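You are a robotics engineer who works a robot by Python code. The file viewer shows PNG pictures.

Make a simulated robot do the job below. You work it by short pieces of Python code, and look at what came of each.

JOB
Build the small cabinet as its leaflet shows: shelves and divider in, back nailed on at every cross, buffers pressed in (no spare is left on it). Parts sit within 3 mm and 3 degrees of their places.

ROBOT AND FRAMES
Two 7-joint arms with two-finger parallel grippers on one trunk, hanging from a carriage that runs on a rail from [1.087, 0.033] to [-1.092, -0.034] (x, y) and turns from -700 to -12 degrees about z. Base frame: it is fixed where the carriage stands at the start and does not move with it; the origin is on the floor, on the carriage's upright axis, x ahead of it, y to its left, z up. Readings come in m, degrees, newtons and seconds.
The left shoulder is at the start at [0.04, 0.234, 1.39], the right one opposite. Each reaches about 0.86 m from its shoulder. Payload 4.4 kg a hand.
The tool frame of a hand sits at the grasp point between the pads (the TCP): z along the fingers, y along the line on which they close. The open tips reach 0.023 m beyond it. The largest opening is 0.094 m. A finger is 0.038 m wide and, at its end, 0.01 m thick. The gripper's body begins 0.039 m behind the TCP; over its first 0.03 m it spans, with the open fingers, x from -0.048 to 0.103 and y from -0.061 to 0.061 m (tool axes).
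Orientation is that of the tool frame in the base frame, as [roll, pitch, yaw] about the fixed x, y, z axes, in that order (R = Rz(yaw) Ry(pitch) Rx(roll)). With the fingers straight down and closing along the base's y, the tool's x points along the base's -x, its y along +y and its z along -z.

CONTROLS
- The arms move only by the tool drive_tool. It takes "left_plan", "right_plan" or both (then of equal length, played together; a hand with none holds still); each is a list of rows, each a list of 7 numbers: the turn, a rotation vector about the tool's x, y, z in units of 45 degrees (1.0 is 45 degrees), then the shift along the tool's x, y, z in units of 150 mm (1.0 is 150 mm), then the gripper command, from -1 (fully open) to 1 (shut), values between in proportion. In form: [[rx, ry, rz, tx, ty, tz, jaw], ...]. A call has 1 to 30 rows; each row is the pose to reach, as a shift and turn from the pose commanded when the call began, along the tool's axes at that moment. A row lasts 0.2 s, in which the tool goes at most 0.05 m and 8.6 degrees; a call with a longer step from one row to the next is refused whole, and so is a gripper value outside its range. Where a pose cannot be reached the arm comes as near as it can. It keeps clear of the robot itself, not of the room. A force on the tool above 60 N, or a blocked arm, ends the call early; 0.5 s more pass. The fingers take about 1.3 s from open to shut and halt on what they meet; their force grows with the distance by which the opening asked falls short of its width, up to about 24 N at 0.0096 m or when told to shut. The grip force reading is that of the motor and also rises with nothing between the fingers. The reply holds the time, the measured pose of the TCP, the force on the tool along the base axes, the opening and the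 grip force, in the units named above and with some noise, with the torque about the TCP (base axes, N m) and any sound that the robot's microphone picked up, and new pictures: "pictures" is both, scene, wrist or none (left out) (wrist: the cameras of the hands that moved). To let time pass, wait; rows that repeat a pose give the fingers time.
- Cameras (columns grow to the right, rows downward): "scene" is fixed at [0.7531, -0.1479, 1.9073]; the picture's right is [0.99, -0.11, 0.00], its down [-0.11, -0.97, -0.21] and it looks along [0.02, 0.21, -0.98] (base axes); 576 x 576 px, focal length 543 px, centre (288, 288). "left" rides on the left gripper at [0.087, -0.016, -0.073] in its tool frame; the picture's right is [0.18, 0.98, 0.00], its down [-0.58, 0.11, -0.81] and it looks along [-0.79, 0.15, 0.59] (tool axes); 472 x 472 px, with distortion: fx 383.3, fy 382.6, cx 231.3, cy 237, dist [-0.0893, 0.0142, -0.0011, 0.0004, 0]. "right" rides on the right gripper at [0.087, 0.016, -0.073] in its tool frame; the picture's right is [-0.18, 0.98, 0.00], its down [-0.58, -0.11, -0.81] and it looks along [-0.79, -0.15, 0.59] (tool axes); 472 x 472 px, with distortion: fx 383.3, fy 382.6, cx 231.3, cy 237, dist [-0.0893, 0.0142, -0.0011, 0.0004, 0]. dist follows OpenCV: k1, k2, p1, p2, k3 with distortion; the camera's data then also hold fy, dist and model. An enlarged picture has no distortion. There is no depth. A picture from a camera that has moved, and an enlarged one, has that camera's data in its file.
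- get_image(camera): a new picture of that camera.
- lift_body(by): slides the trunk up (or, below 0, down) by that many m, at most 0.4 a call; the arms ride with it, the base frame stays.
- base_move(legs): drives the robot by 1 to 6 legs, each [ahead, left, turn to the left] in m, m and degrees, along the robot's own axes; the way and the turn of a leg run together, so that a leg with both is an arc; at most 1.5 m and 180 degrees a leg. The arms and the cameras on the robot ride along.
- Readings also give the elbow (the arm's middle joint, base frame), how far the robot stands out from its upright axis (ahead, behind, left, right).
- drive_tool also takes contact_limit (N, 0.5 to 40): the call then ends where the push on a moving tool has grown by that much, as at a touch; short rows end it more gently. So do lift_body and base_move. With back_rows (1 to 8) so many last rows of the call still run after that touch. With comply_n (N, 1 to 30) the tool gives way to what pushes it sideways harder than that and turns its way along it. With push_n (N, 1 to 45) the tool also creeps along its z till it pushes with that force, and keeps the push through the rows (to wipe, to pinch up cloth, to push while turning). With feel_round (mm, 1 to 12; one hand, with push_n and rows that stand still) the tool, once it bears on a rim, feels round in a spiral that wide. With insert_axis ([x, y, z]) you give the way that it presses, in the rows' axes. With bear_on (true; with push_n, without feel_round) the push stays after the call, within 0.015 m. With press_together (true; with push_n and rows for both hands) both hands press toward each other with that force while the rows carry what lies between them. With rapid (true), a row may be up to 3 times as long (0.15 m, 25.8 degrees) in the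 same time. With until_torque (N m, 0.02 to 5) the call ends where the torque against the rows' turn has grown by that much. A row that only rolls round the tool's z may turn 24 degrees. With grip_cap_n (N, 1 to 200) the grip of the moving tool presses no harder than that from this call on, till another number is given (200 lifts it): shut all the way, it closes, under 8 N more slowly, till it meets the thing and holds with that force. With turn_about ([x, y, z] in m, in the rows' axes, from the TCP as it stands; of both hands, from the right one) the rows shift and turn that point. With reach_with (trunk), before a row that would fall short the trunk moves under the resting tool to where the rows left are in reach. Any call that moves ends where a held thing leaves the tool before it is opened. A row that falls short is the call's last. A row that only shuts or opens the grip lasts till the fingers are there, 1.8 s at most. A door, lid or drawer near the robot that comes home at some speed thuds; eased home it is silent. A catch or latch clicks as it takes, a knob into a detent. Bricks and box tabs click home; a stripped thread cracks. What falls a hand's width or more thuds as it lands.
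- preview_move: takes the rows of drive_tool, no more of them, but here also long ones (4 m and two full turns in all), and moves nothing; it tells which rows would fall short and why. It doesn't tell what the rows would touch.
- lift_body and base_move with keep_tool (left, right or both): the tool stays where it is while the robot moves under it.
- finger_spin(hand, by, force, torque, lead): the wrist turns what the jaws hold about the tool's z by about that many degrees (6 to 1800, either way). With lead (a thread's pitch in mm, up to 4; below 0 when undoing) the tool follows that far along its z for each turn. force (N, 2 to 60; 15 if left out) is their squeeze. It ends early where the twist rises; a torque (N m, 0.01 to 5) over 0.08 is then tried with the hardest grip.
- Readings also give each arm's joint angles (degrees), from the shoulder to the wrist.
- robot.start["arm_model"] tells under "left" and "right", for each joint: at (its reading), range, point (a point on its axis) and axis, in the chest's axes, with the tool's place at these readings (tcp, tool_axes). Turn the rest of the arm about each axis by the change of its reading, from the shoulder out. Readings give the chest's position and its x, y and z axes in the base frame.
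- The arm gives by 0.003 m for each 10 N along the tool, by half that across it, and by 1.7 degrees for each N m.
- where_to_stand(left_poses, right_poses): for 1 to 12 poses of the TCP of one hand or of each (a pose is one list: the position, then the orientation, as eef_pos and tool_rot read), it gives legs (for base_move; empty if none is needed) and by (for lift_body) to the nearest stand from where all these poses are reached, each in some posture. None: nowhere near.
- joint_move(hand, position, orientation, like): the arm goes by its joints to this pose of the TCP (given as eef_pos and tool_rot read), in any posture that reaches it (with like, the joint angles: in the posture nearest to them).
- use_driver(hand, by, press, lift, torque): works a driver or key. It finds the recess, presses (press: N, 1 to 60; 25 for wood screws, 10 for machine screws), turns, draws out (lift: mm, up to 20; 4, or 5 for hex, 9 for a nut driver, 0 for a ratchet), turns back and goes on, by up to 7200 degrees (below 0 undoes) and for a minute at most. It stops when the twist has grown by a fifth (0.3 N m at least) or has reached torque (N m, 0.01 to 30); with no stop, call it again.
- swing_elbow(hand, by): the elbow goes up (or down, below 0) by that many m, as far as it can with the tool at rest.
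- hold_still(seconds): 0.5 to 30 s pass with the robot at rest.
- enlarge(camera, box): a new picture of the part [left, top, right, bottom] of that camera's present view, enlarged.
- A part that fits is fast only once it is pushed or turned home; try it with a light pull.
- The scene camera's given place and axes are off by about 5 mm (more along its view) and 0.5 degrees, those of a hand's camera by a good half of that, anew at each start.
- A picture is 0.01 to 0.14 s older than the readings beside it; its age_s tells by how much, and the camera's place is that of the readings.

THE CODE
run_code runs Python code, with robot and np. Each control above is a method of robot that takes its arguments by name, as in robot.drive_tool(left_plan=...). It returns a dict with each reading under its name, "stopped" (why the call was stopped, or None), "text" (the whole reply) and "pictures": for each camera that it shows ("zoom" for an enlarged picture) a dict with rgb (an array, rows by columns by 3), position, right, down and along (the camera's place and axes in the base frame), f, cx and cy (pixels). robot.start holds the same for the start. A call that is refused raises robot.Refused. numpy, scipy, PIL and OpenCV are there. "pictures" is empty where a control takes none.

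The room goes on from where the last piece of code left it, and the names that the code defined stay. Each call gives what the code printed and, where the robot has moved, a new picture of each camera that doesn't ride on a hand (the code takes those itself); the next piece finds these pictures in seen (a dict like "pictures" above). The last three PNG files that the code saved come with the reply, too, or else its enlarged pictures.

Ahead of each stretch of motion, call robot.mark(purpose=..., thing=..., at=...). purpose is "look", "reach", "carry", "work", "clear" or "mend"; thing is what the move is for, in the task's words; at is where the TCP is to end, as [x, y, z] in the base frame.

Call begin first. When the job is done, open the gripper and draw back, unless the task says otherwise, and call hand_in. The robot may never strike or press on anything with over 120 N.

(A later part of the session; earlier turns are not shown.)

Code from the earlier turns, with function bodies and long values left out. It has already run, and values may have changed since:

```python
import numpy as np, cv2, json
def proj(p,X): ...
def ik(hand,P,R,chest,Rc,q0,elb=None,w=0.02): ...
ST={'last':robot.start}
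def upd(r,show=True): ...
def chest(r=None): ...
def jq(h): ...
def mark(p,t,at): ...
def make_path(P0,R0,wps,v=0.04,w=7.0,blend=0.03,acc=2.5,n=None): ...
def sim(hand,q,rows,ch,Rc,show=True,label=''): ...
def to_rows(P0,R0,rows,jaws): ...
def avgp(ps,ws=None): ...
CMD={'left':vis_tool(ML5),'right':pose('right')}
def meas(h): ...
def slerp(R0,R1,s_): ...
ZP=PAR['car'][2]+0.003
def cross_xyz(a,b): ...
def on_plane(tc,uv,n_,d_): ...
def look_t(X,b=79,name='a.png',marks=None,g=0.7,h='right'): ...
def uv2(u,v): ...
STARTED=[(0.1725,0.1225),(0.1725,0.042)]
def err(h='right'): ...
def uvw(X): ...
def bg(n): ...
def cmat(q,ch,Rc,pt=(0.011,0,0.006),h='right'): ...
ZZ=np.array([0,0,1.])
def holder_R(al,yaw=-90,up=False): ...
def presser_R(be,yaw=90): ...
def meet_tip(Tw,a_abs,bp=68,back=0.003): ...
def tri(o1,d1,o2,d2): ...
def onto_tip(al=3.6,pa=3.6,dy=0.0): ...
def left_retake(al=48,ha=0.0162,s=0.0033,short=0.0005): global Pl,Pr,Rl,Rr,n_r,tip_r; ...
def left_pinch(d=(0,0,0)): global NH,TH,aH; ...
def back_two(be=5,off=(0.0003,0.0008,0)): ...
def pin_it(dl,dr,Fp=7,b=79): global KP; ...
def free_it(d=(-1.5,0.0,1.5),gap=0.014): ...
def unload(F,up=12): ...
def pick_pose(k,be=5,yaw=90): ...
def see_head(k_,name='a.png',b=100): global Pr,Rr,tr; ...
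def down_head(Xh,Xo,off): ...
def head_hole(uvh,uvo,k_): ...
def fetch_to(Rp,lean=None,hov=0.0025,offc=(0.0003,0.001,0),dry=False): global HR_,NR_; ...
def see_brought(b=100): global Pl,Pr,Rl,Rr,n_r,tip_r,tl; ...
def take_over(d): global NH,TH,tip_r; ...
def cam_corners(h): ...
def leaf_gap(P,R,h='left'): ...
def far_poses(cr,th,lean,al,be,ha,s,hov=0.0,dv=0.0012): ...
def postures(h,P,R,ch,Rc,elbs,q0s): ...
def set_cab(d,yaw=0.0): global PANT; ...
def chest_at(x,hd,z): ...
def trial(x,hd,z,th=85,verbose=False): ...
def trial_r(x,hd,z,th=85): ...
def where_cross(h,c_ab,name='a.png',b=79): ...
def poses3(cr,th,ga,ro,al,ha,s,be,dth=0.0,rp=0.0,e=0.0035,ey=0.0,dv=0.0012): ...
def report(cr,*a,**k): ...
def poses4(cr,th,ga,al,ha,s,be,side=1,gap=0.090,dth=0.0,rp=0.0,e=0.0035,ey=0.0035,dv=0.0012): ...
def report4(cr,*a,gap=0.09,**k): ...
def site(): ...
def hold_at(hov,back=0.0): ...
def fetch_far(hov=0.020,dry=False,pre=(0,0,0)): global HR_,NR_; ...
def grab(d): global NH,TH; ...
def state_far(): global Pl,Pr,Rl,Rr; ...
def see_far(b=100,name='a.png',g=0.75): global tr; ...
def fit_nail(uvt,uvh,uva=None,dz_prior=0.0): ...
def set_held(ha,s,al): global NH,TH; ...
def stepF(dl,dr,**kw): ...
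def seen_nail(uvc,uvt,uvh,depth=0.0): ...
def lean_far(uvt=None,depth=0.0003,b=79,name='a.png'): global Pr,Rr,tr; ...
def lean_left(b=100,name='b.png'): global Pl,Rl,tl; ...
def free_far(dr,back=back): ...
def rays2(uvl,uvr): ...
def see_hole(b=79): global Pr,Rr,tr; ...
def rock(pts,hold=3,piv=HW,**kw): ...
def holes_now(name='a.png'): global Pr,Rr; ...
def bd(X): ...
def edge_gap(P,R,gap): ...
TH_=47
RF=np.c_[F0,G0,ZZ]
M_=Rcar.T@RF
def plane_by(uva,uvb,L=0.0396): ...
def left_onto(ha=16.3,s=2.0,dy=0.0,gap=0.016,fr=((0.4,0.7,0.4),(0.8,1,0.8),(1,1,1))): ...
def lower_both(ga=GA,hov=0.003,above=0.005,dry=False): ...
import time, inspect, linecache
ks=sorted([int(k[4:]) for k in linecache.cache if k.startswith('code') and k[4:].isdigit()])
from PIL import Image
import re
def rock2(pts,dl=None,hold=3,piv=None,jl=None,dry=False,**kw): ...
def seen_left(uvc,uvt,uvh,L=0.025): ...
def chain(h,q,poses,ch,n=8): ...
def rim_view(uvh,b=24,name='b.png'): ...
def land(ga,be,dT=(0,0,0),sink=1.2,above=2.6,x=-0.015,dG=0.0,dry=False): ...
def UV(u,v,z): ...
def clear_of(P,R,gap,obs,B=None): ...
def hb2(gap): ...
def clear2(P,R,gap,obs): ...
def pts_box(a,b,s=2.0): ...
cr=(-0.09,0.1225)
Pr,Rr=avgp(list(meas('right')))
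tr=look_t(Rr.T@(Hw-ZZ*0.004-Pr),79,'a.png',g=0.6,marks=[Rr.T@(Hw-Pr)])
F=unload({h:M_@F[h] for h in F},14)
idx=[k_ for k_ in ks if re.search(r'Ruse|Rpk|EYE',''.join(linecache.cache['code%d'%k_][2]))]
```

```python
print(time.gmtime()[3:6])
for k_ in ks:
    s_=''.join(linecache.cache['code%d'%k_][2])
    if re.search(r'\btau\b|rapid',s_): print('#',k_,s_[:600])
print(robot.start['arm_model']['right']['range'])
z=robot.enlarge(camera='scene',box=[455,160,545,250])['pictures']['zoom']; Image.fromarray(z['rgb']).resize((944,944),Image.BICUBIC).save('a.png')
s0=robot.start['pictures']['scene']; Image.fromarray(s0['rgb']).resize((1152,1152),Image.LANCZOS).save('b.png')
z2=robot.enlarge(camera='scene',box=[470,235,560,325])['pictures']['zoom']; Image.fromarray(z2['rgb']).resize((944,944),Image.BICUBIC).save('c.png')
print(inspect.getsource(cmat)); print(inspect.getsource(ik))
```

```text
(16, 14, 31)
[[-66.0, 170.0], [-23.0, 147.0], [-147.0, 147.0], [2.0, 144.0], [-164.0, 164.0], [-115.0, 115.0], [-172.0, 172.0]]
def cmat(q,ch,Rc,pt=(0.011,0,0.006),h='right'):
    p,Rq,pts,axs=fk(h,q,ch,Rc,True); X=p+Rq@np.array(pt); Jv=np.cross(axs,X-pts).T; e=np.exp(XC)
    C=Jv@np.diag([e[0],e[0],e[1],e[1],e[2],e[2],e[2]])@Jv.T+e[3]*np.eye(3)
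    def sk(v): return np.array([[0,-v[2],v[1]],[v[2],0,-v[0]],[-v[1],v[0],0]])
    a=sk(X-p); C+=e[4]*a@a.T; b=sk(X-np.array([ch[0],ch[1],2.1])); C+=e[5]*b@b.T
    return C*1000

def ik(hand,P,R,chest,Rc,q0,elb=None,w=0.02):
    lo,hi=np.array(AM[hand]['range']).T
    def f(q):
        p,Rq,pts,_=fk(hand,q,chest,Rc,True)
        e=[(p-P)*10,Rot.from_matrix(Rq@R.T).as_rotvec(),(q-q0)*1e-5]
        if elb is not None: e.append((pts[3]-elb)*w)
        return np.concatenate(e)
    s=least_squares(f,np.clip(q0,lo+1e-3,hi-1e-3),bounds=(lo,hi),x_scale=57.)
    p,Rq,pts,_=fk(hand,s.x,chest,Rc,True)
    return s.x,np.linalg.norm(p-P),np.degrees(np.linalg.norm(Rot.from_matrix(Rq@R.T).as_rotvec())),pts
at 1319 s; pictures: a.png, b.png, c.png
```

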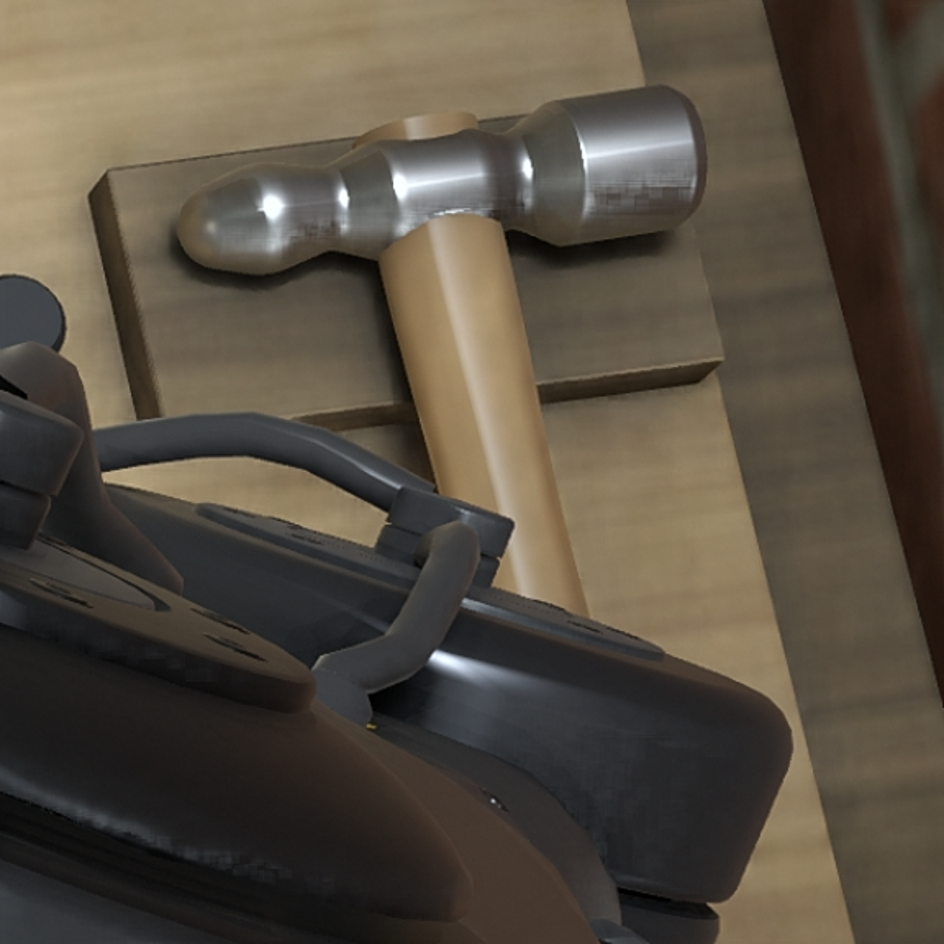

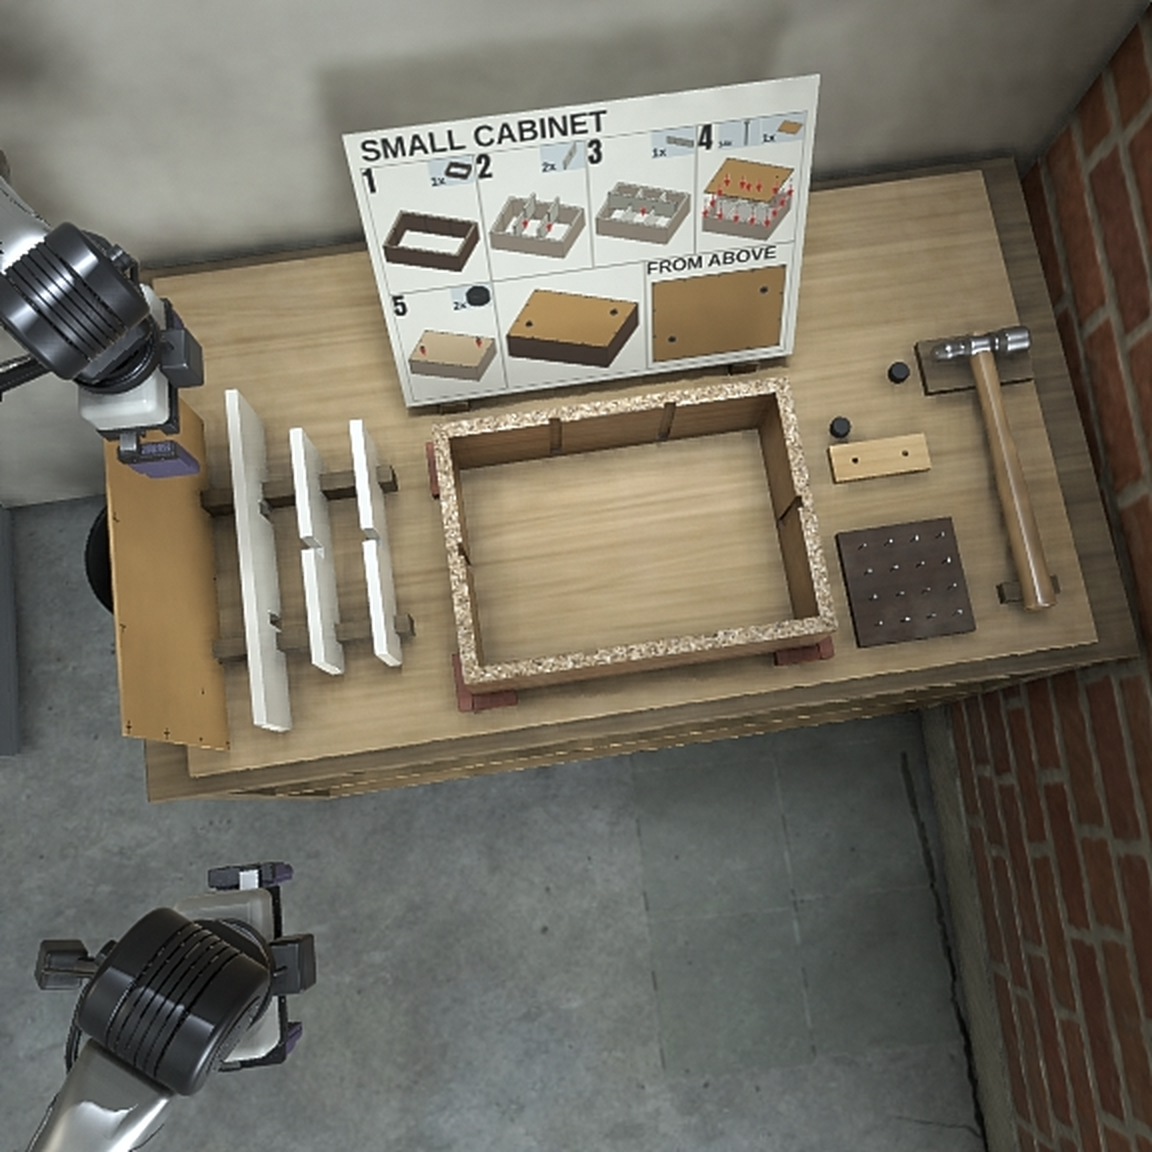

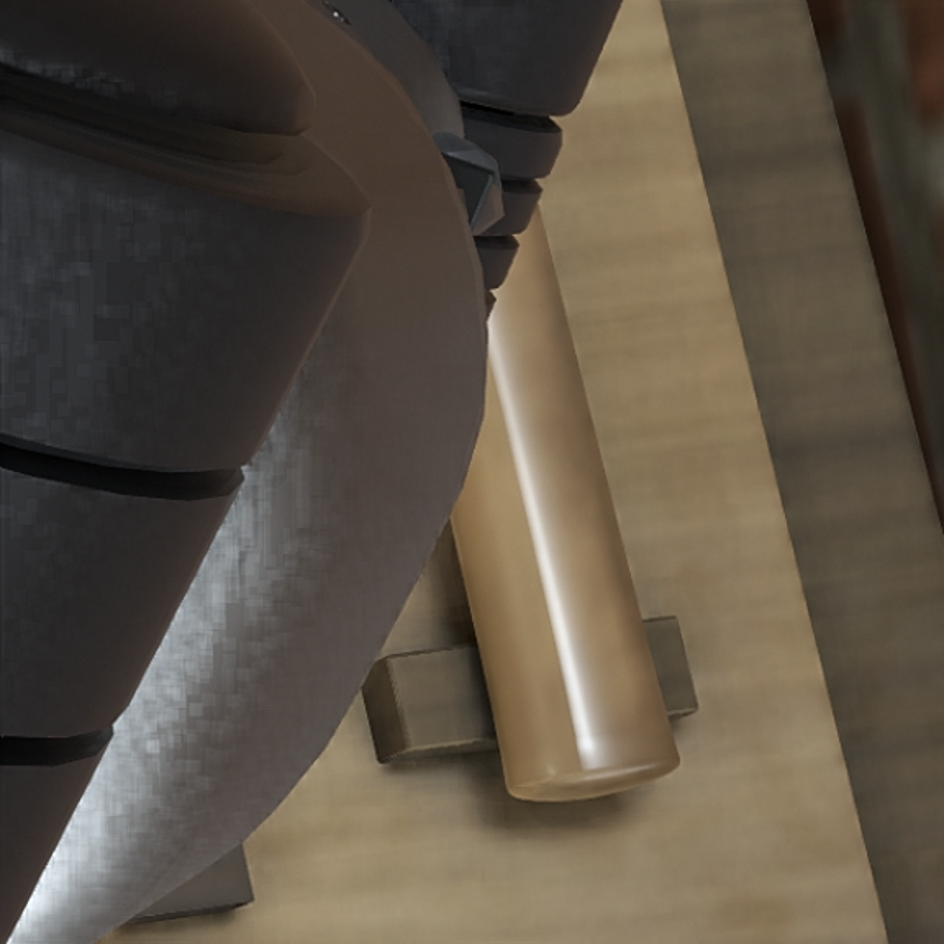

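```python
SH=[(0.1725,0.1225),(0.1725,0.042),(0.1725,-0.042),(0.09,-0.1225),(0.0,-0.1225),(-0.09,-0.1225),(-0.1725,-0.042)]
Rfl=presser_R(0,90-TH_); PX=np.array([0.012,0,0.023])
for h in CMD: CMD[h]=avgp(list(meas(h)))
q=jq('right'); P0,R0=CMD['right']; ch=chest()
for c_r in SH:
    P1=cross_xyz(*c_r)+ZZ*0.034-Rfl@PX; rows=[(P0+(P1-P0)*t,slerp(R0,Rfl,t)) for t in np.linspace(0,1,9)[1:]]
    q=sim('right',q,rows,*ch,label=str(c_r)); print('    C z-col',(RF.T@cmat(q,*ch,pt=PX)@RF).round(2)[:,2],np.diag(RF.T@cmat(q,*ch,pt=PX)@RF).round(2)); P0,R0=P1,Rfl
def vantage(u,v,hh,az,p):
    R=holder_R(p,-90+az); cam=UV(u,v,885+hh); return cam-R@np.array([0.087,-0.016,-0.073]),R
for a in ((-430,0,140,0,39),(-420,100,140,-15,39),(-400,-100,140,15,39),(-400,170,120,-25,42)):
    Pv,Rv=vantage(*a); print(a,uvw(Pv)); chain('left',jq('left'),[CMD['left'],(Pv,Rv)],ch)
```

```text
(0.1725, 0.1225) 8 rows q [ 41.  43. -90.  99.  46. -64.  -8.] elb [ 1.161 -0.007  1.265] err 0.0 0.0 margin 38.0 j 4 {}
    C z-col [-0.05  0.15  0.39] [0.99 0.95 0.39]
(0.1725, 0.042) 8 rows q [ 36.  52. -92. 108.  39. -62.  -4.] elb [ 1.176 -0.067  1.28 ] err 0.0 0.0 margin 36.0 j 4 {}
    C z-col [-0.03  0.13  0.36] [0.97 0.95 0.36]
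(0.1725, -0.042) 8 rows q [ 30.  61. -95. 115.  31. -57.   0.] elb [ 1.184 -0.125  1.303] err 0.0 0.0 margin 29.0 j 4 {}
    C z-col [-0.01  0.1   0.34] [0.97 0.95 0.34]
(0.09, -0.1225) 8 rows q [ 17.  60. -98. 123.  12. -62.  14.] elb [ 1.162 -0.16   1.283] err 0.0 0.0 margin 21.0 j 4 {}
    C z-col [-0.01  0.03  0.33] [0.94 0.97 0.33]
(0.0, -0.1225) 8 rows q [ 12.  49. -99. 124.   5. -74.  20.] elb [ 1.117 -0.145  1.224] err 0.0 0.0 margin 20.0 j 4 {}
    C z-col [-0.02 -0.    0.33] [0.91 0.98 0.33]
(-0.09, -0.1225) 8 rows q [   6.   36. -101.  121.    0.  -84.   24.] elb [ 1.051 -0.131  1.17 ] err 0.0 0.0 margin 20.0 j 4 {}
    C z-col [-0.04 -0.03  0.34] [0.9  0.97 0.34]
(-0.1725, -0.042) 8 rows q [  8.  19. -97. 111.   6. -91.  22.] elb [ 0.967 -0.066  1.127] err 0.0 0.0 margin 24.0 j 6 {}
    C z-col [-0.07 -0.03  0.36] [0.88 0.95 0.36]
(-430, 0, 140, 0, 39) [-316.4   16.  1023. ]
left 8 rows q [-47.  48. -47. 132. -21. -31.  14.] elb [0.137 0.139 1.291] err 0.0 0.0 margin 12.0 j 4 {}
(-420, 100, 140, -15, 39) [-306.2   86.1 1023. ]
left 8 rows q [-25.  59. -57. 133.   7. -31.  -3.] elb [0.15  0.256 1.287] err 0.0 0.0 margin 11.0 j 4 {'leaflet': (0.044, 'cam')}
(-400, -100, 140, 15, 39) [-294.5  -55.2 1023. ]
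left 8 rows q [-60.  30. -44. 126. -47. -30.  28.] elb [0.17  0.011 1.303] err 0.0 0.0 margin 6.0 j 1 {}
(-400, 170, 120, -25, 42) [-290.4  136.5 1009. ]
left 8 rows q [ -7.  62. -66. 127.  35. -26. -25.] elb [0.173 0.317 1.289] err 0.0 0.0 margin 17.0 j 4 {'leaflet': (0.035, 'cam')}
at 1319 s; pictures: none, as the robot has not moved
```

```python
def over(c_r,hov=0.0335,via=None):
    global cr
    cr=c_r; P0,R0=CMD['right']; P1=cross_xyz(*cr)+ZZ*hov-Rfl@PX; d=P1-P0; zc=ZP+0.023+0.042
    wp=[(np.r_[P0[:2]+d[:2]*0.1,zc],slerp(R0,Rfl,0.3)),(np.r_[P0[:2]+d[:2]*0.85,zc],Rfl),(P1,Rfl)]
    rows=make_path(P0,R0,wp,0.035,6,0.012); rows+=[rows[-1]]*2
    mark('reach','nail',P1); r=robot.drive_tool(right_plan=to_rows(P0,R0,rows,[1.0]*len(rows)),pictures='none'); upd(r,False); CMD['right']=rows[-1][:2]
    print(len(rows),r['stopped'],r['right_mean force'],'err',(err()*1000).round(1)); look_nail()
def look_nail(h=0.0248,name='a.png',b=100):
    global Pr,Rr,tr
    Pr,Rr=avgp(list(meas('right'))); c=cross_xyz(*cr); mk=[Rr.T@(x-Pr) for x in (c,c+ZZ*h)]; tr=look_t(Rr.T@(c+ZZ*0.014-Pr),b,name,g=0.75,marks=mk); print('marks',(proj(tr,mk)*2+.5).round(0).tolist(),'head in tool',(mk[1]*1000).round(1))
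over(SH[0])
```

```text
12 None [-0.42, 0.05, -0.02] err [ 0.8  1.1 -0.6]
marks [[483.0, 281.0], [479.0, 681.0]] head in tool [11.4 -1.1 32.3]
at 1322 s; pictures: scene, a.png
```

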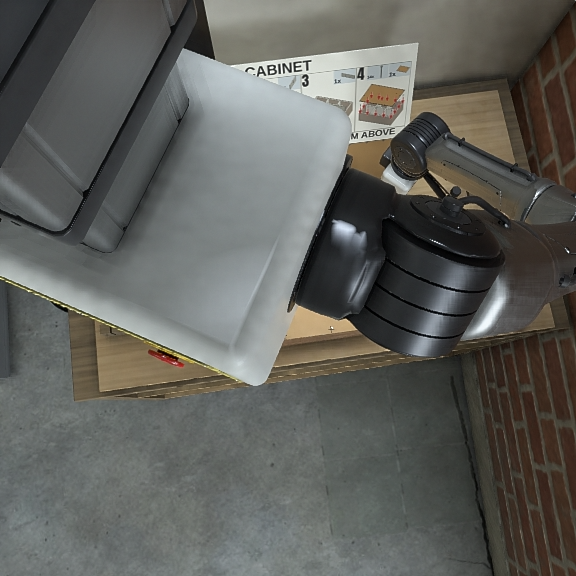

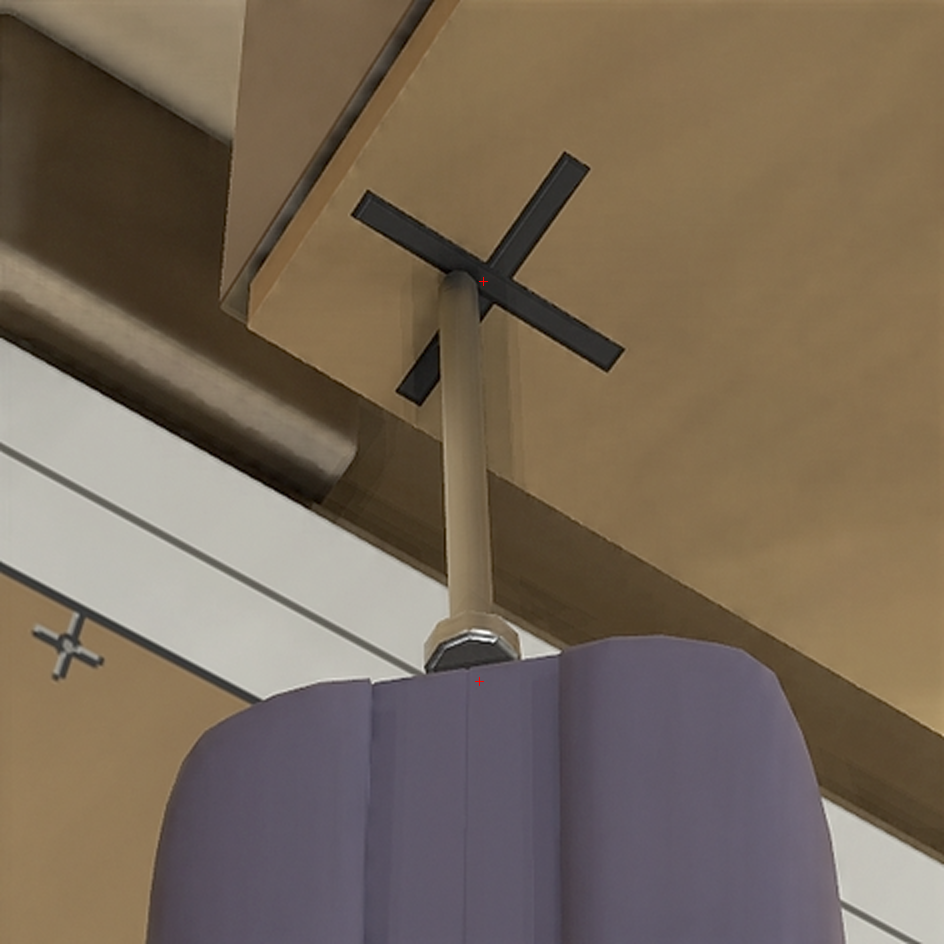

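```python
def aim(uvb,uvh,h=0.0248):
    global NB,NHd,NA
    NB=Pr+Rr@on_plane(tr,uv2(*uvb),Rr[2],ZP-Pr[2]); NHd=Pr+Rr@on_plane(tr,uv2(*uvh),Rr[2],ZP+h-Pr[2]); NA=(NHd-NB)/np.linalg.norm(NHd-NB); e=RF.T@NA
    print('head in tool',(Rr.T@(NHd-Pr)*1000).round(1),'lean F,G',np.degrees(np.arctan2(e[:2],e[2])).round(1),'base - cross model',(RF.T@(NB-cross_xyz(*cr))*1000).round(1))
def rstep(pts,hold=3):
    """right hand alone: rows in FGZ mm; returns the mean force in FGZ and the fingertip's place against the head as first seen"""
    global Pr,Rr
    P,R=CMD['right']; pts=[RF@np.array(p_,float)*0.001 for p_ in pts]; pts+=[pts[-1]]*hold
    r=robot.drive_tool(right_plan=[[0,0,0,*(R.T@x/0.15),1] for x in pts],pictures='none'); upd(r,False); CMD['right']=(P+pts[-1],R)
    Pr,Rr=avgp(list(meas('right'))); f=RF.T@np.array(r.get('right_mean force',r['right_contact_force'])); e=RF.T@(Pr+Rr@PX-NHd)*1000
    print('F',f.round(1),'fingertip - head',e.round(1),r['stopped'] or '',[l for l in r['text'].split('\n') if l.startswith('heard')] or ''); return f,e
def Cnow(): return RF.T@cmat(jq('right'),*chest(),pt=PX)@RF
def touch(N=24):
    e=RF.T@(Pr+Rr@PX-NHd)*1000; d=np.array([-e[0],-e[1],1.3-e[2]]); mark('work','nail',CMD['right'][0]-ZZ*0.015)
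    f,e=rstep([d*[0.8,0.8,0.4],d*[1,1,0.85],d],hold=2)
    C=Cnow(); a=RF.T@NA; l=np.array([0,-e[1] if abs(e[1])>0.7 else 0,0]); d=-C@(a*N)-[0,0,e[2]]
    f,e2=rstep([l,l+[0,0,-e[2]],l+d*[0.25,0.25,0]+[0,0,-e[2]+(d[2]+e[2])*0.3],l+d*[0.65,0.65,0]+[0,0,-e[2]+(d[2]+e[2])*0.68],l+d]); return f,e2
aim((459,282),(473,662))
f,e=touch(); look_nail()
```

```text
head in tool [12.2 -1.1 32.3] lean F,G [ 1.6 -2. ] base - cross model [ 0.1  0.9 -0. ]
F [-0.3 -0.5 -0.2] fingertip - head [-1.1  0.4  1. ]  
F [ 0.3  0.5 21.4] fingertip - head [-0.1  1.6 -0.4]  
marks [[475.0, 254.0], [475.0, 694.0]] head in tool [11.3  1.6 22.6]
at 1324 s; pictures: scene, a.png
```

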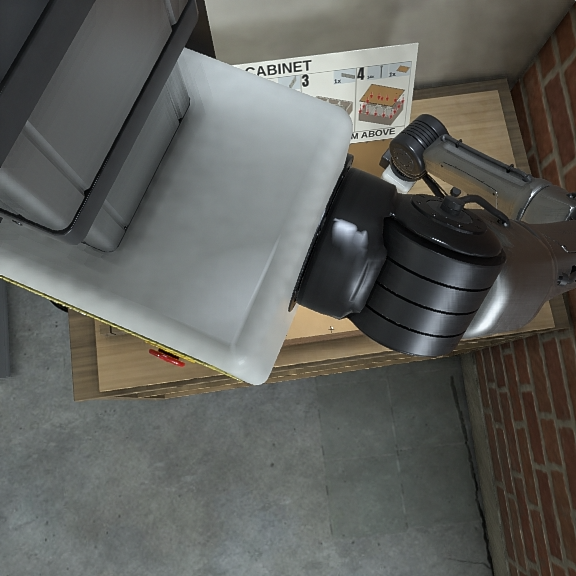

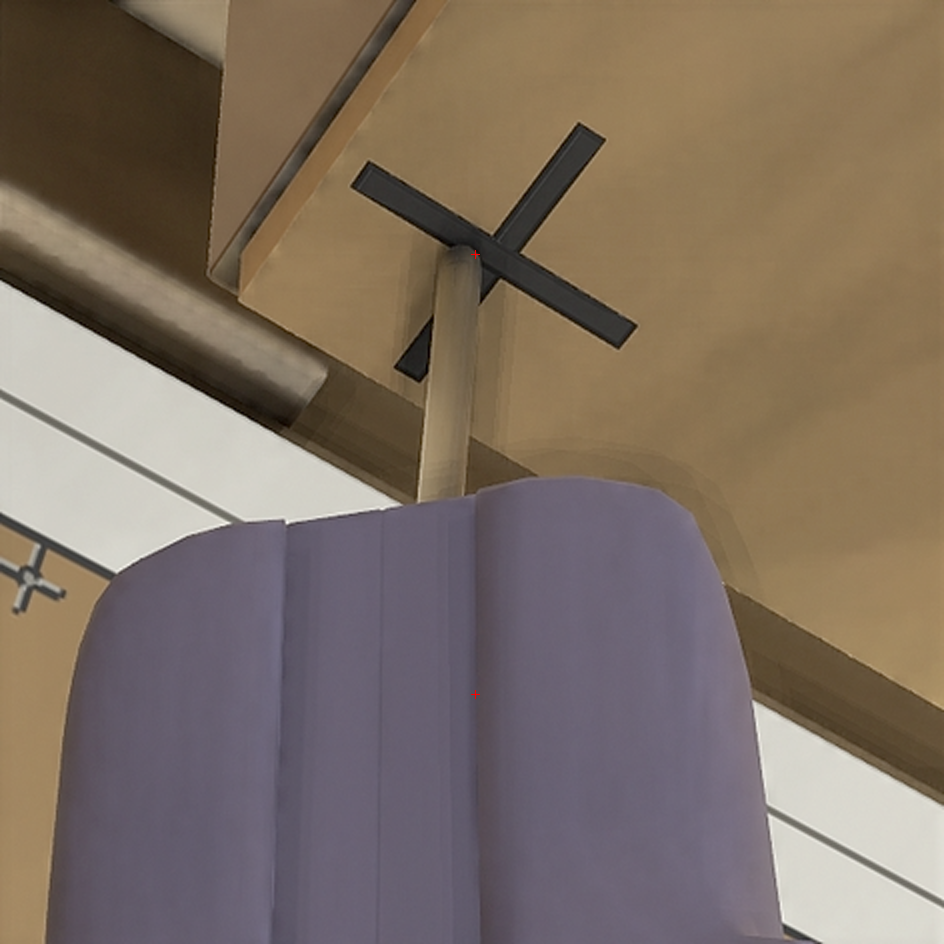

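```python
def press_to(N,f,dz=0.0,kG=1.0,lat=(0,0)):
    C=Cnow(); a=RF.T@NA; df=np.array([a[0]*N-f[0],a[1]*N-f[1],N-f[2]]); df[:2]=np.clip(df[:2],-2.5,2.5); d=-C@df; d[1]+=-(kG-1)*C[1,2]*df[2]; d+=[lat[0],lat[1],-dz]
    n=max(2,int(abs(d[2])/2.3)+1); print('step',d.round(1)); return rstep([d*t for t in np.linspace(0,1,n+1)[1:]])
NA=RF@np.array([0.02,0.03,1.0])
f,e=press_to(35,f,0.7,1.2,(0,-0.5)); look_nail()
if abs(f[0])<3 and abs(f[1])<3: f,e=press_to(47,f,0.8,1.2); look_nail(name='b.png')
```

```text
step [ 0.4 -3.6 -6. ]
F [ 0.8  2.  34. ] fingertip - head [-1.   1.3 -1.9]  
marks [[476.0, 251.0], [470.0, 696.0]] head in tool [12.2  1.3 21.1]
step [ 0.5 -2.  -5.8]
F [ 0.7  2.5 45.6] fingertip - head [-1.1  1.5 -1.6]  
marks [[484.0, 255.0], [476.0, 698.0]] head in tool [12.3  1.5 21.3]
at 1327 s; pictures: scene, a.png, b.png
```

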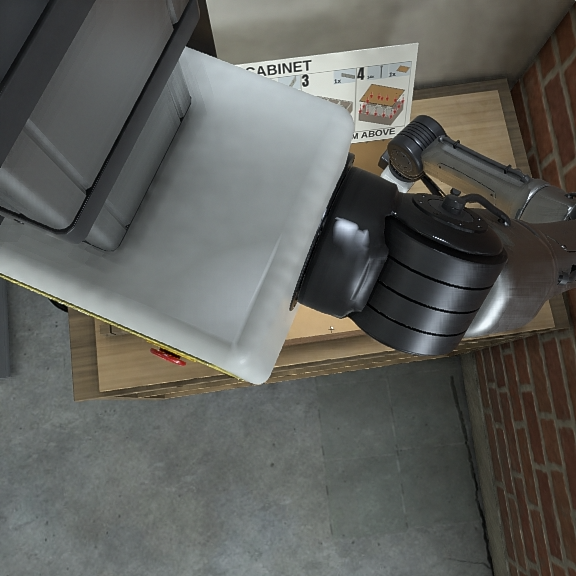

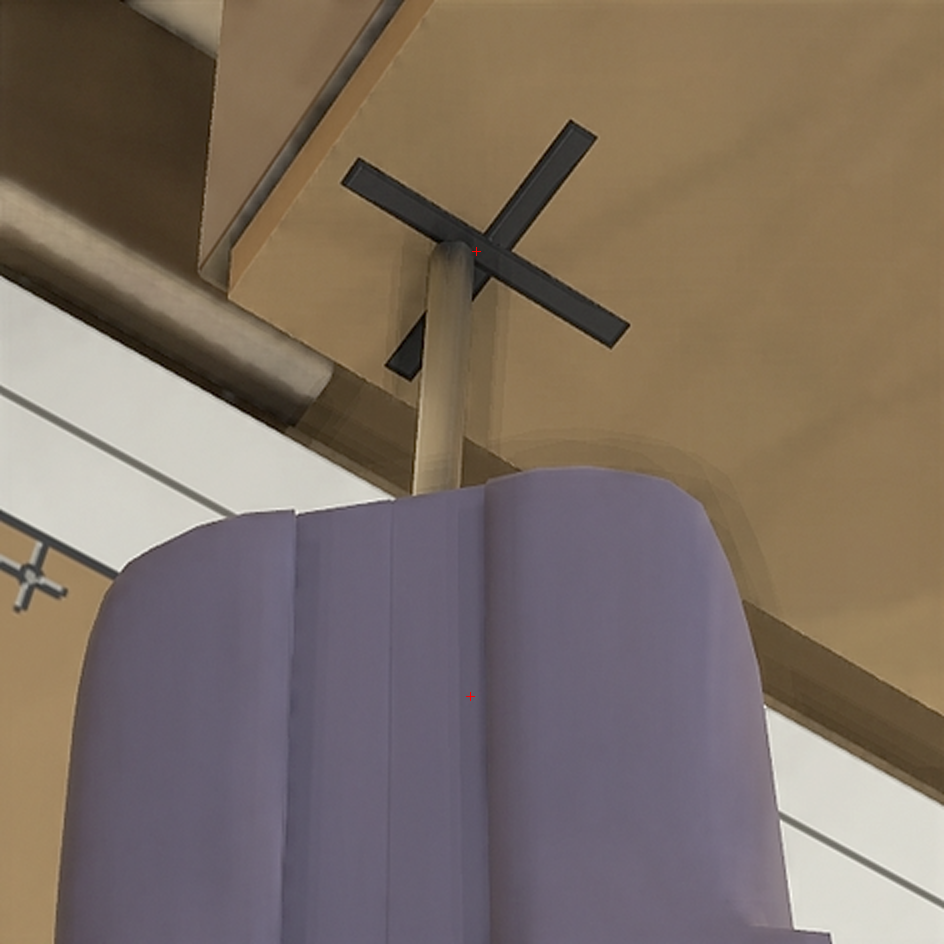

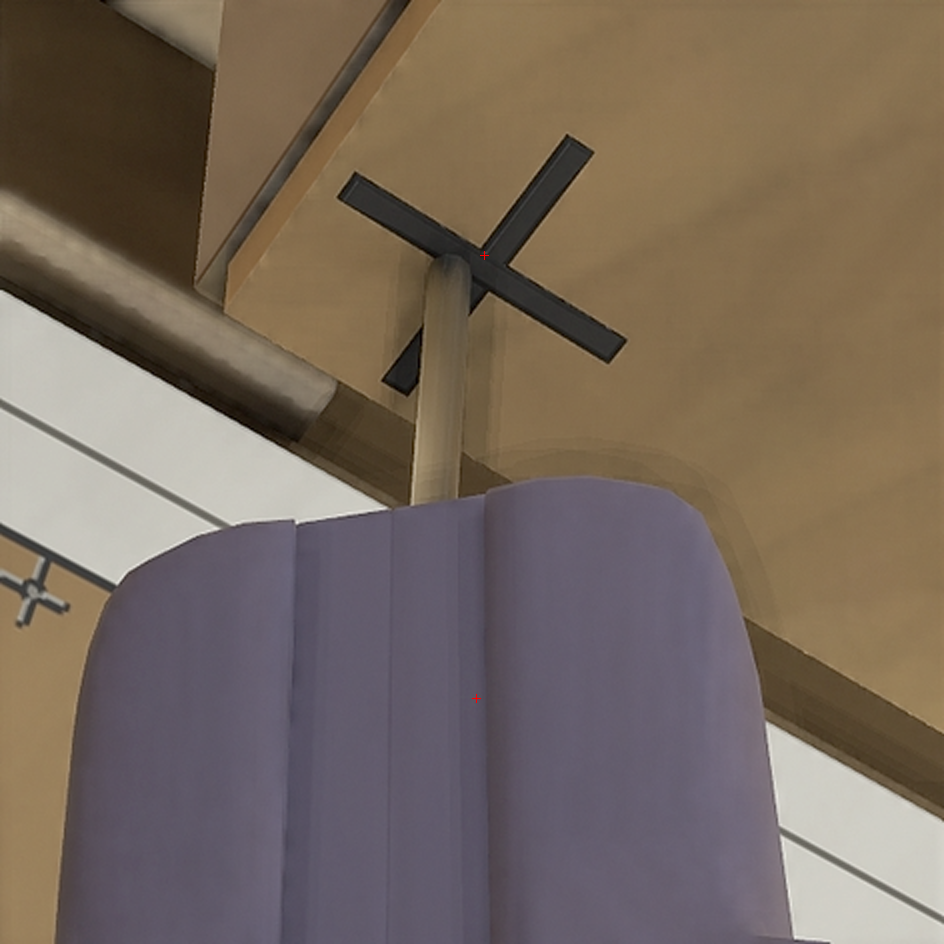

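```python
f,e=rstep([(0.1,-0.3,-1.2),(0.2,-0.5,-2.4),(0.2,-0.5,-3.2)]); look_nail()
```

```text
F [-0.6  3.1 42.2] fingertip - head [-0.6  1.1 -7.5]  
marks [[485.0, 238.0], [476.0, 713.0]] head in tool [11.8  1.1 15.5]
at 1328 s; pictures: scene, a.png
```

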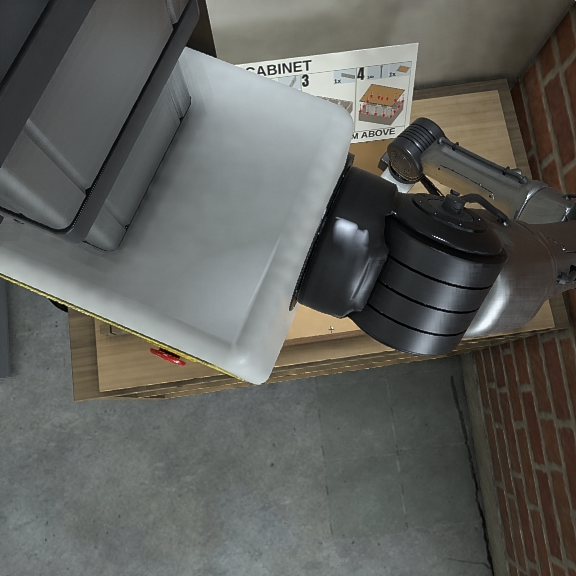

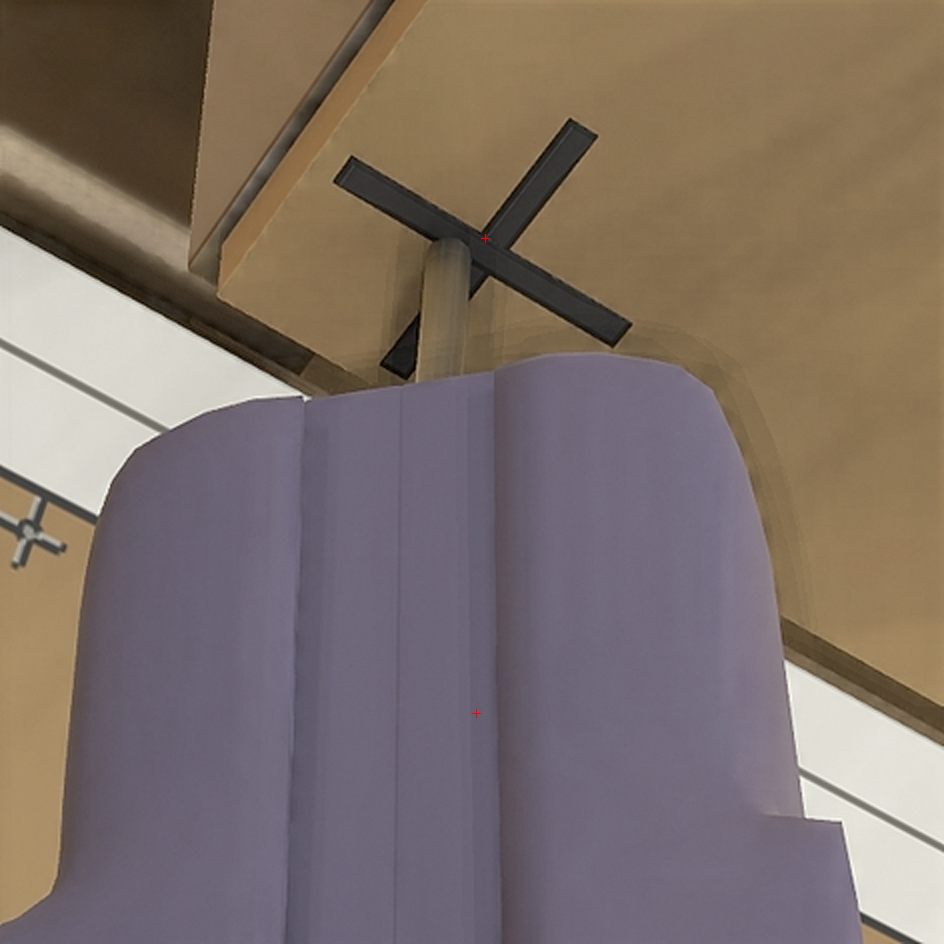

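```python
f,e=rstep([(-0.1,0,-1.2),(-0.2,0,-2.5),(-0.3,0,-3.8),(-0.3,0,-5.0)]); look_nail()
```

```text
F [ 1.3  1.6 45.7] fingertip - head [ 0.1  1.3 -9.7]  
marks [[483.0, 226.0], [476.0, 710.0]] head in tool [11.2  1.3 13.2]
at 1330 s; pictures: scene, a.png
```

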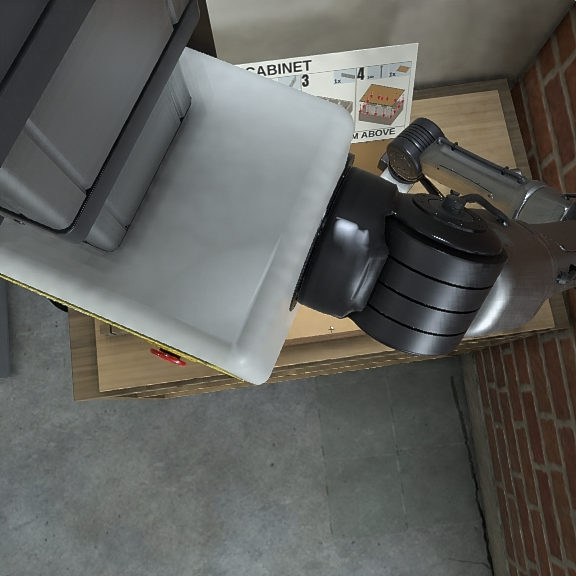

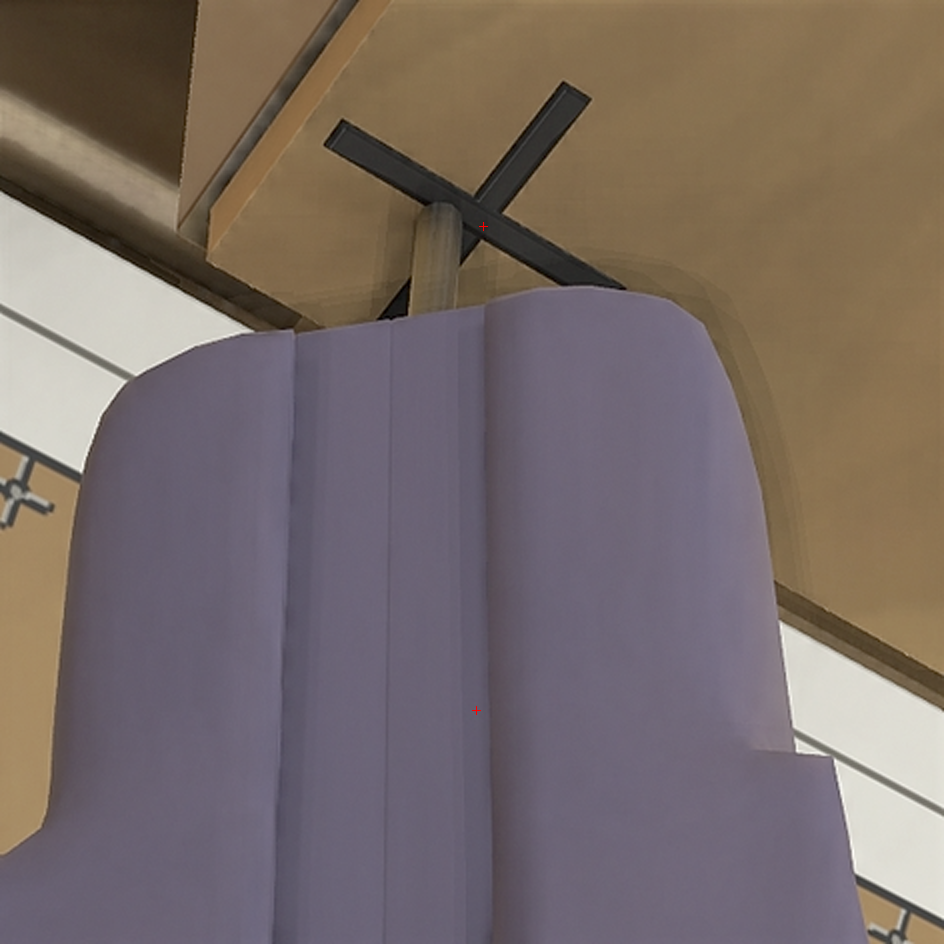

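```python
f,e=rstep([(0,-0.1,-1.2),(0.1,-0.2,-2.5),(0.1,-0.3,-3.8),(0.1,-0.4,-4.8)]); look_nail()
Pl,Rl=avgp(list(meas('left'))); c=cross_xyz(*cr); tl=look_t(Rl.T@(c+ZZ*0.03-Pl),130,'b.png',g=0.7,marks=[Rl.T@(x-Pl) for x in (c,c+ZZ*0.01)],h='left')
```

```text
F [-0.8  0.7 50.6] fingertip - head [ -0.9   1.1 -11.8]  
marks [[480.0, 220.0], [471.0, 716.0]] head in tool [12.1  1.  11.2]
at 1331 s; pictures: scene, a.png, b.png
```

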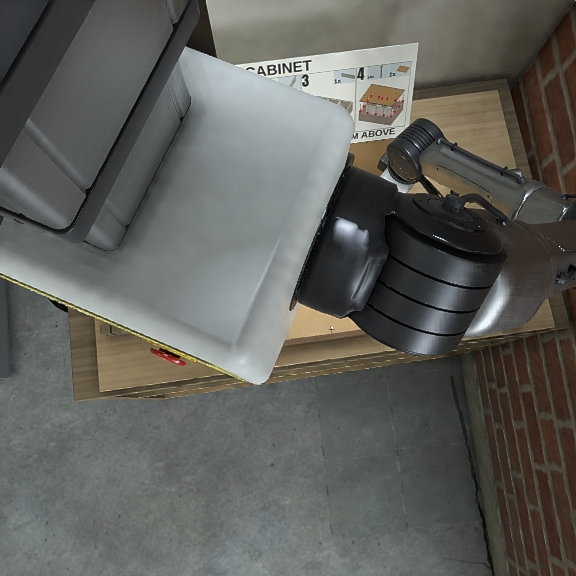

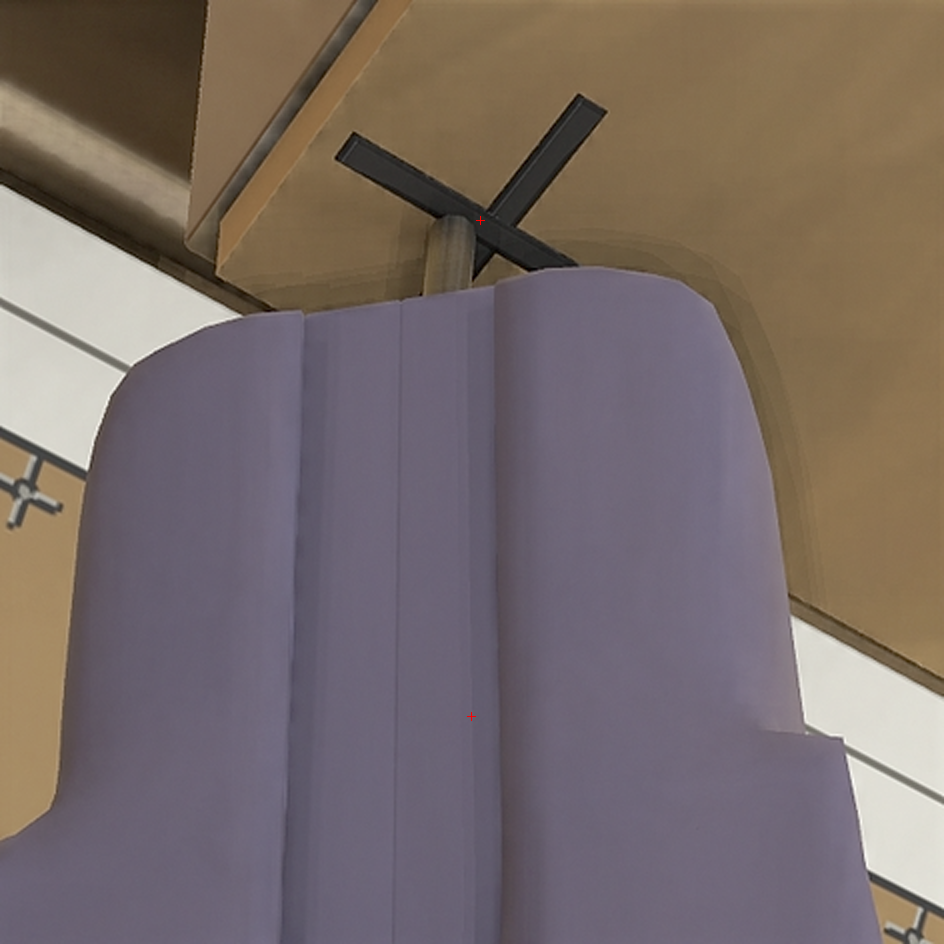

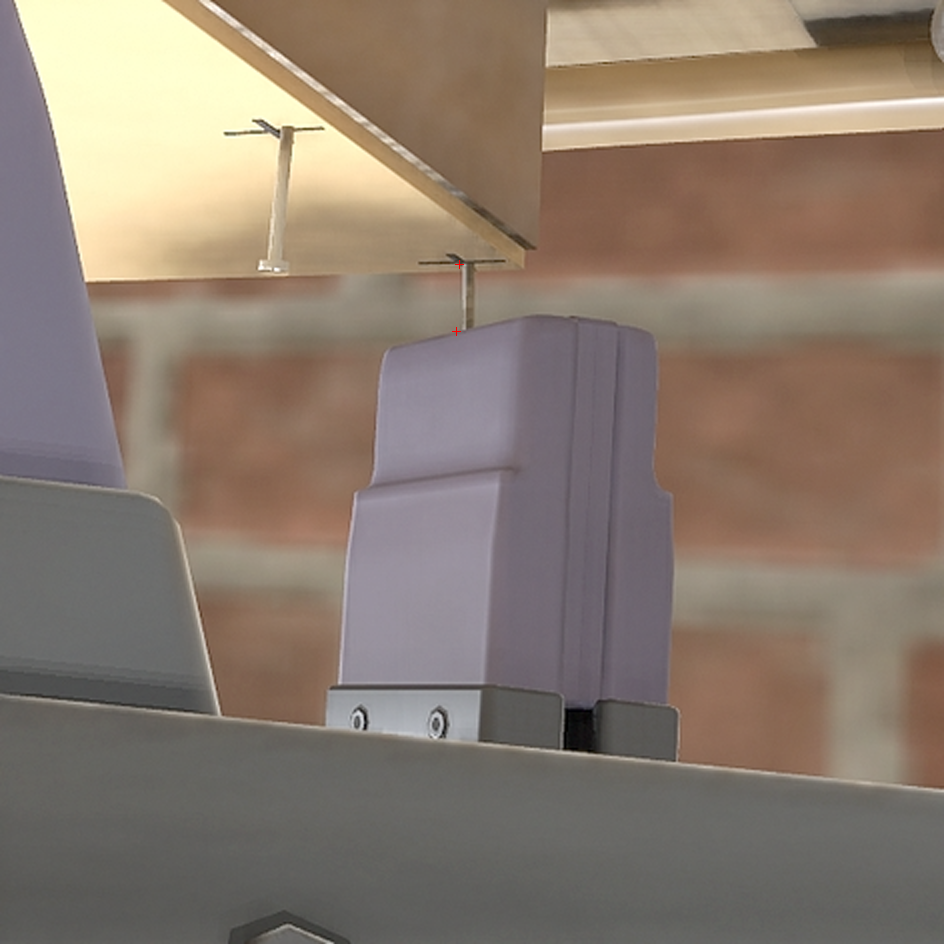

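```python
def tnow():
    r=robot.get_image(camera='left'); return r.get('time_s'),r
print([k_ for k_ in tnow()[1]])
try: robot.drive_tool(right_plan=[[0,0,3.0,0,0,0,1]],rapid=True,pictures='none')
except robot.Refused as ex: print('refused:',ex)
def leave(f,c_r=None,hov=0.0335):
    """take the load off without dragging the head, then lift and flow on to the next nail"""
    global cr
    C=Cnow(); d=C@(f-np.array([0,0,10.])); mark('clear','nail',CMD['right'][0]+ZZ*0.04)
    f,e=rstep([d*0.3,d*0.65,d*0.92,d],hold=1); d=C@f; P0,R0=CMD['right']
    rows=[(P0+RF@x*0.001,R0,0) for x in (d*0.6,d+[0,0,1.0],d+[0,0,6])]; P1=rows[-1][0]; zc=ZP+0.023+0.040
    if c_r is not None:
        cr=c_r; P2=cross_xyz(*cr)+ZZ*hov-Rfl@PX; dd=P2-P1
        rows+=make_path(P1,R0,[(np.r_[P1[:2]+dd[:2]*0.15,zc],R0),(np.r_[P1[:2]+dd[:2]*0.8,zc],Rfl),(P2,Rfl)],0.03,6,0.012); rows+=[rows[-1]]; mark('reach','nail',P2)
    else: rows+=[(np.r_[P1[:2],zc],R0,0)]
    t0=ST['last']['time_s']; r=robot.drive_tool(right_plan=to_rows(P0,R0,rows,[1.0]*len(rows)),pictures='none'); upd(r,False); CMD['right']=rows[-1][:2]
    st=[round(float(np.linalg.norm(a[0]-b[0]))*1000,1) for a,b in zip(rows[-5:],rows[-4:])]
    print(len(rows),'rows, last steps',st,'extra time',round(r['time_s']-t0-0.2*len(rows),2),'left at the reply',((np.array(r['right_eef_pos'])-CMD['right'][0])*1000).round(1),'later',(CMD['right'][1]@err()*1000).round(1),r['stopped'] or '')
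    if c_r is not None: look_nail()
leave(f,SH[1])
```

```text
['stopped', 'text', 'taken', 'pictures']
refused: row 1 steps farther than a row can; nothing moved
F [ 0.7  0.4 11.8] fingertip - head [ -1.3   1.  -11.9]  
10 rows, last steps [26.9, 15.9, 5.4, 0.0] extra time 0.3 left at the reply [-0.9 -3.5 -0.8] later [-0.9 -2.3 -0.3] 
marks [[482.0, 285.0], [476.0, 689.0]] head in tool [11.2 -2.2 31.3]
at 1335 s; pictures: scene, a.png
```

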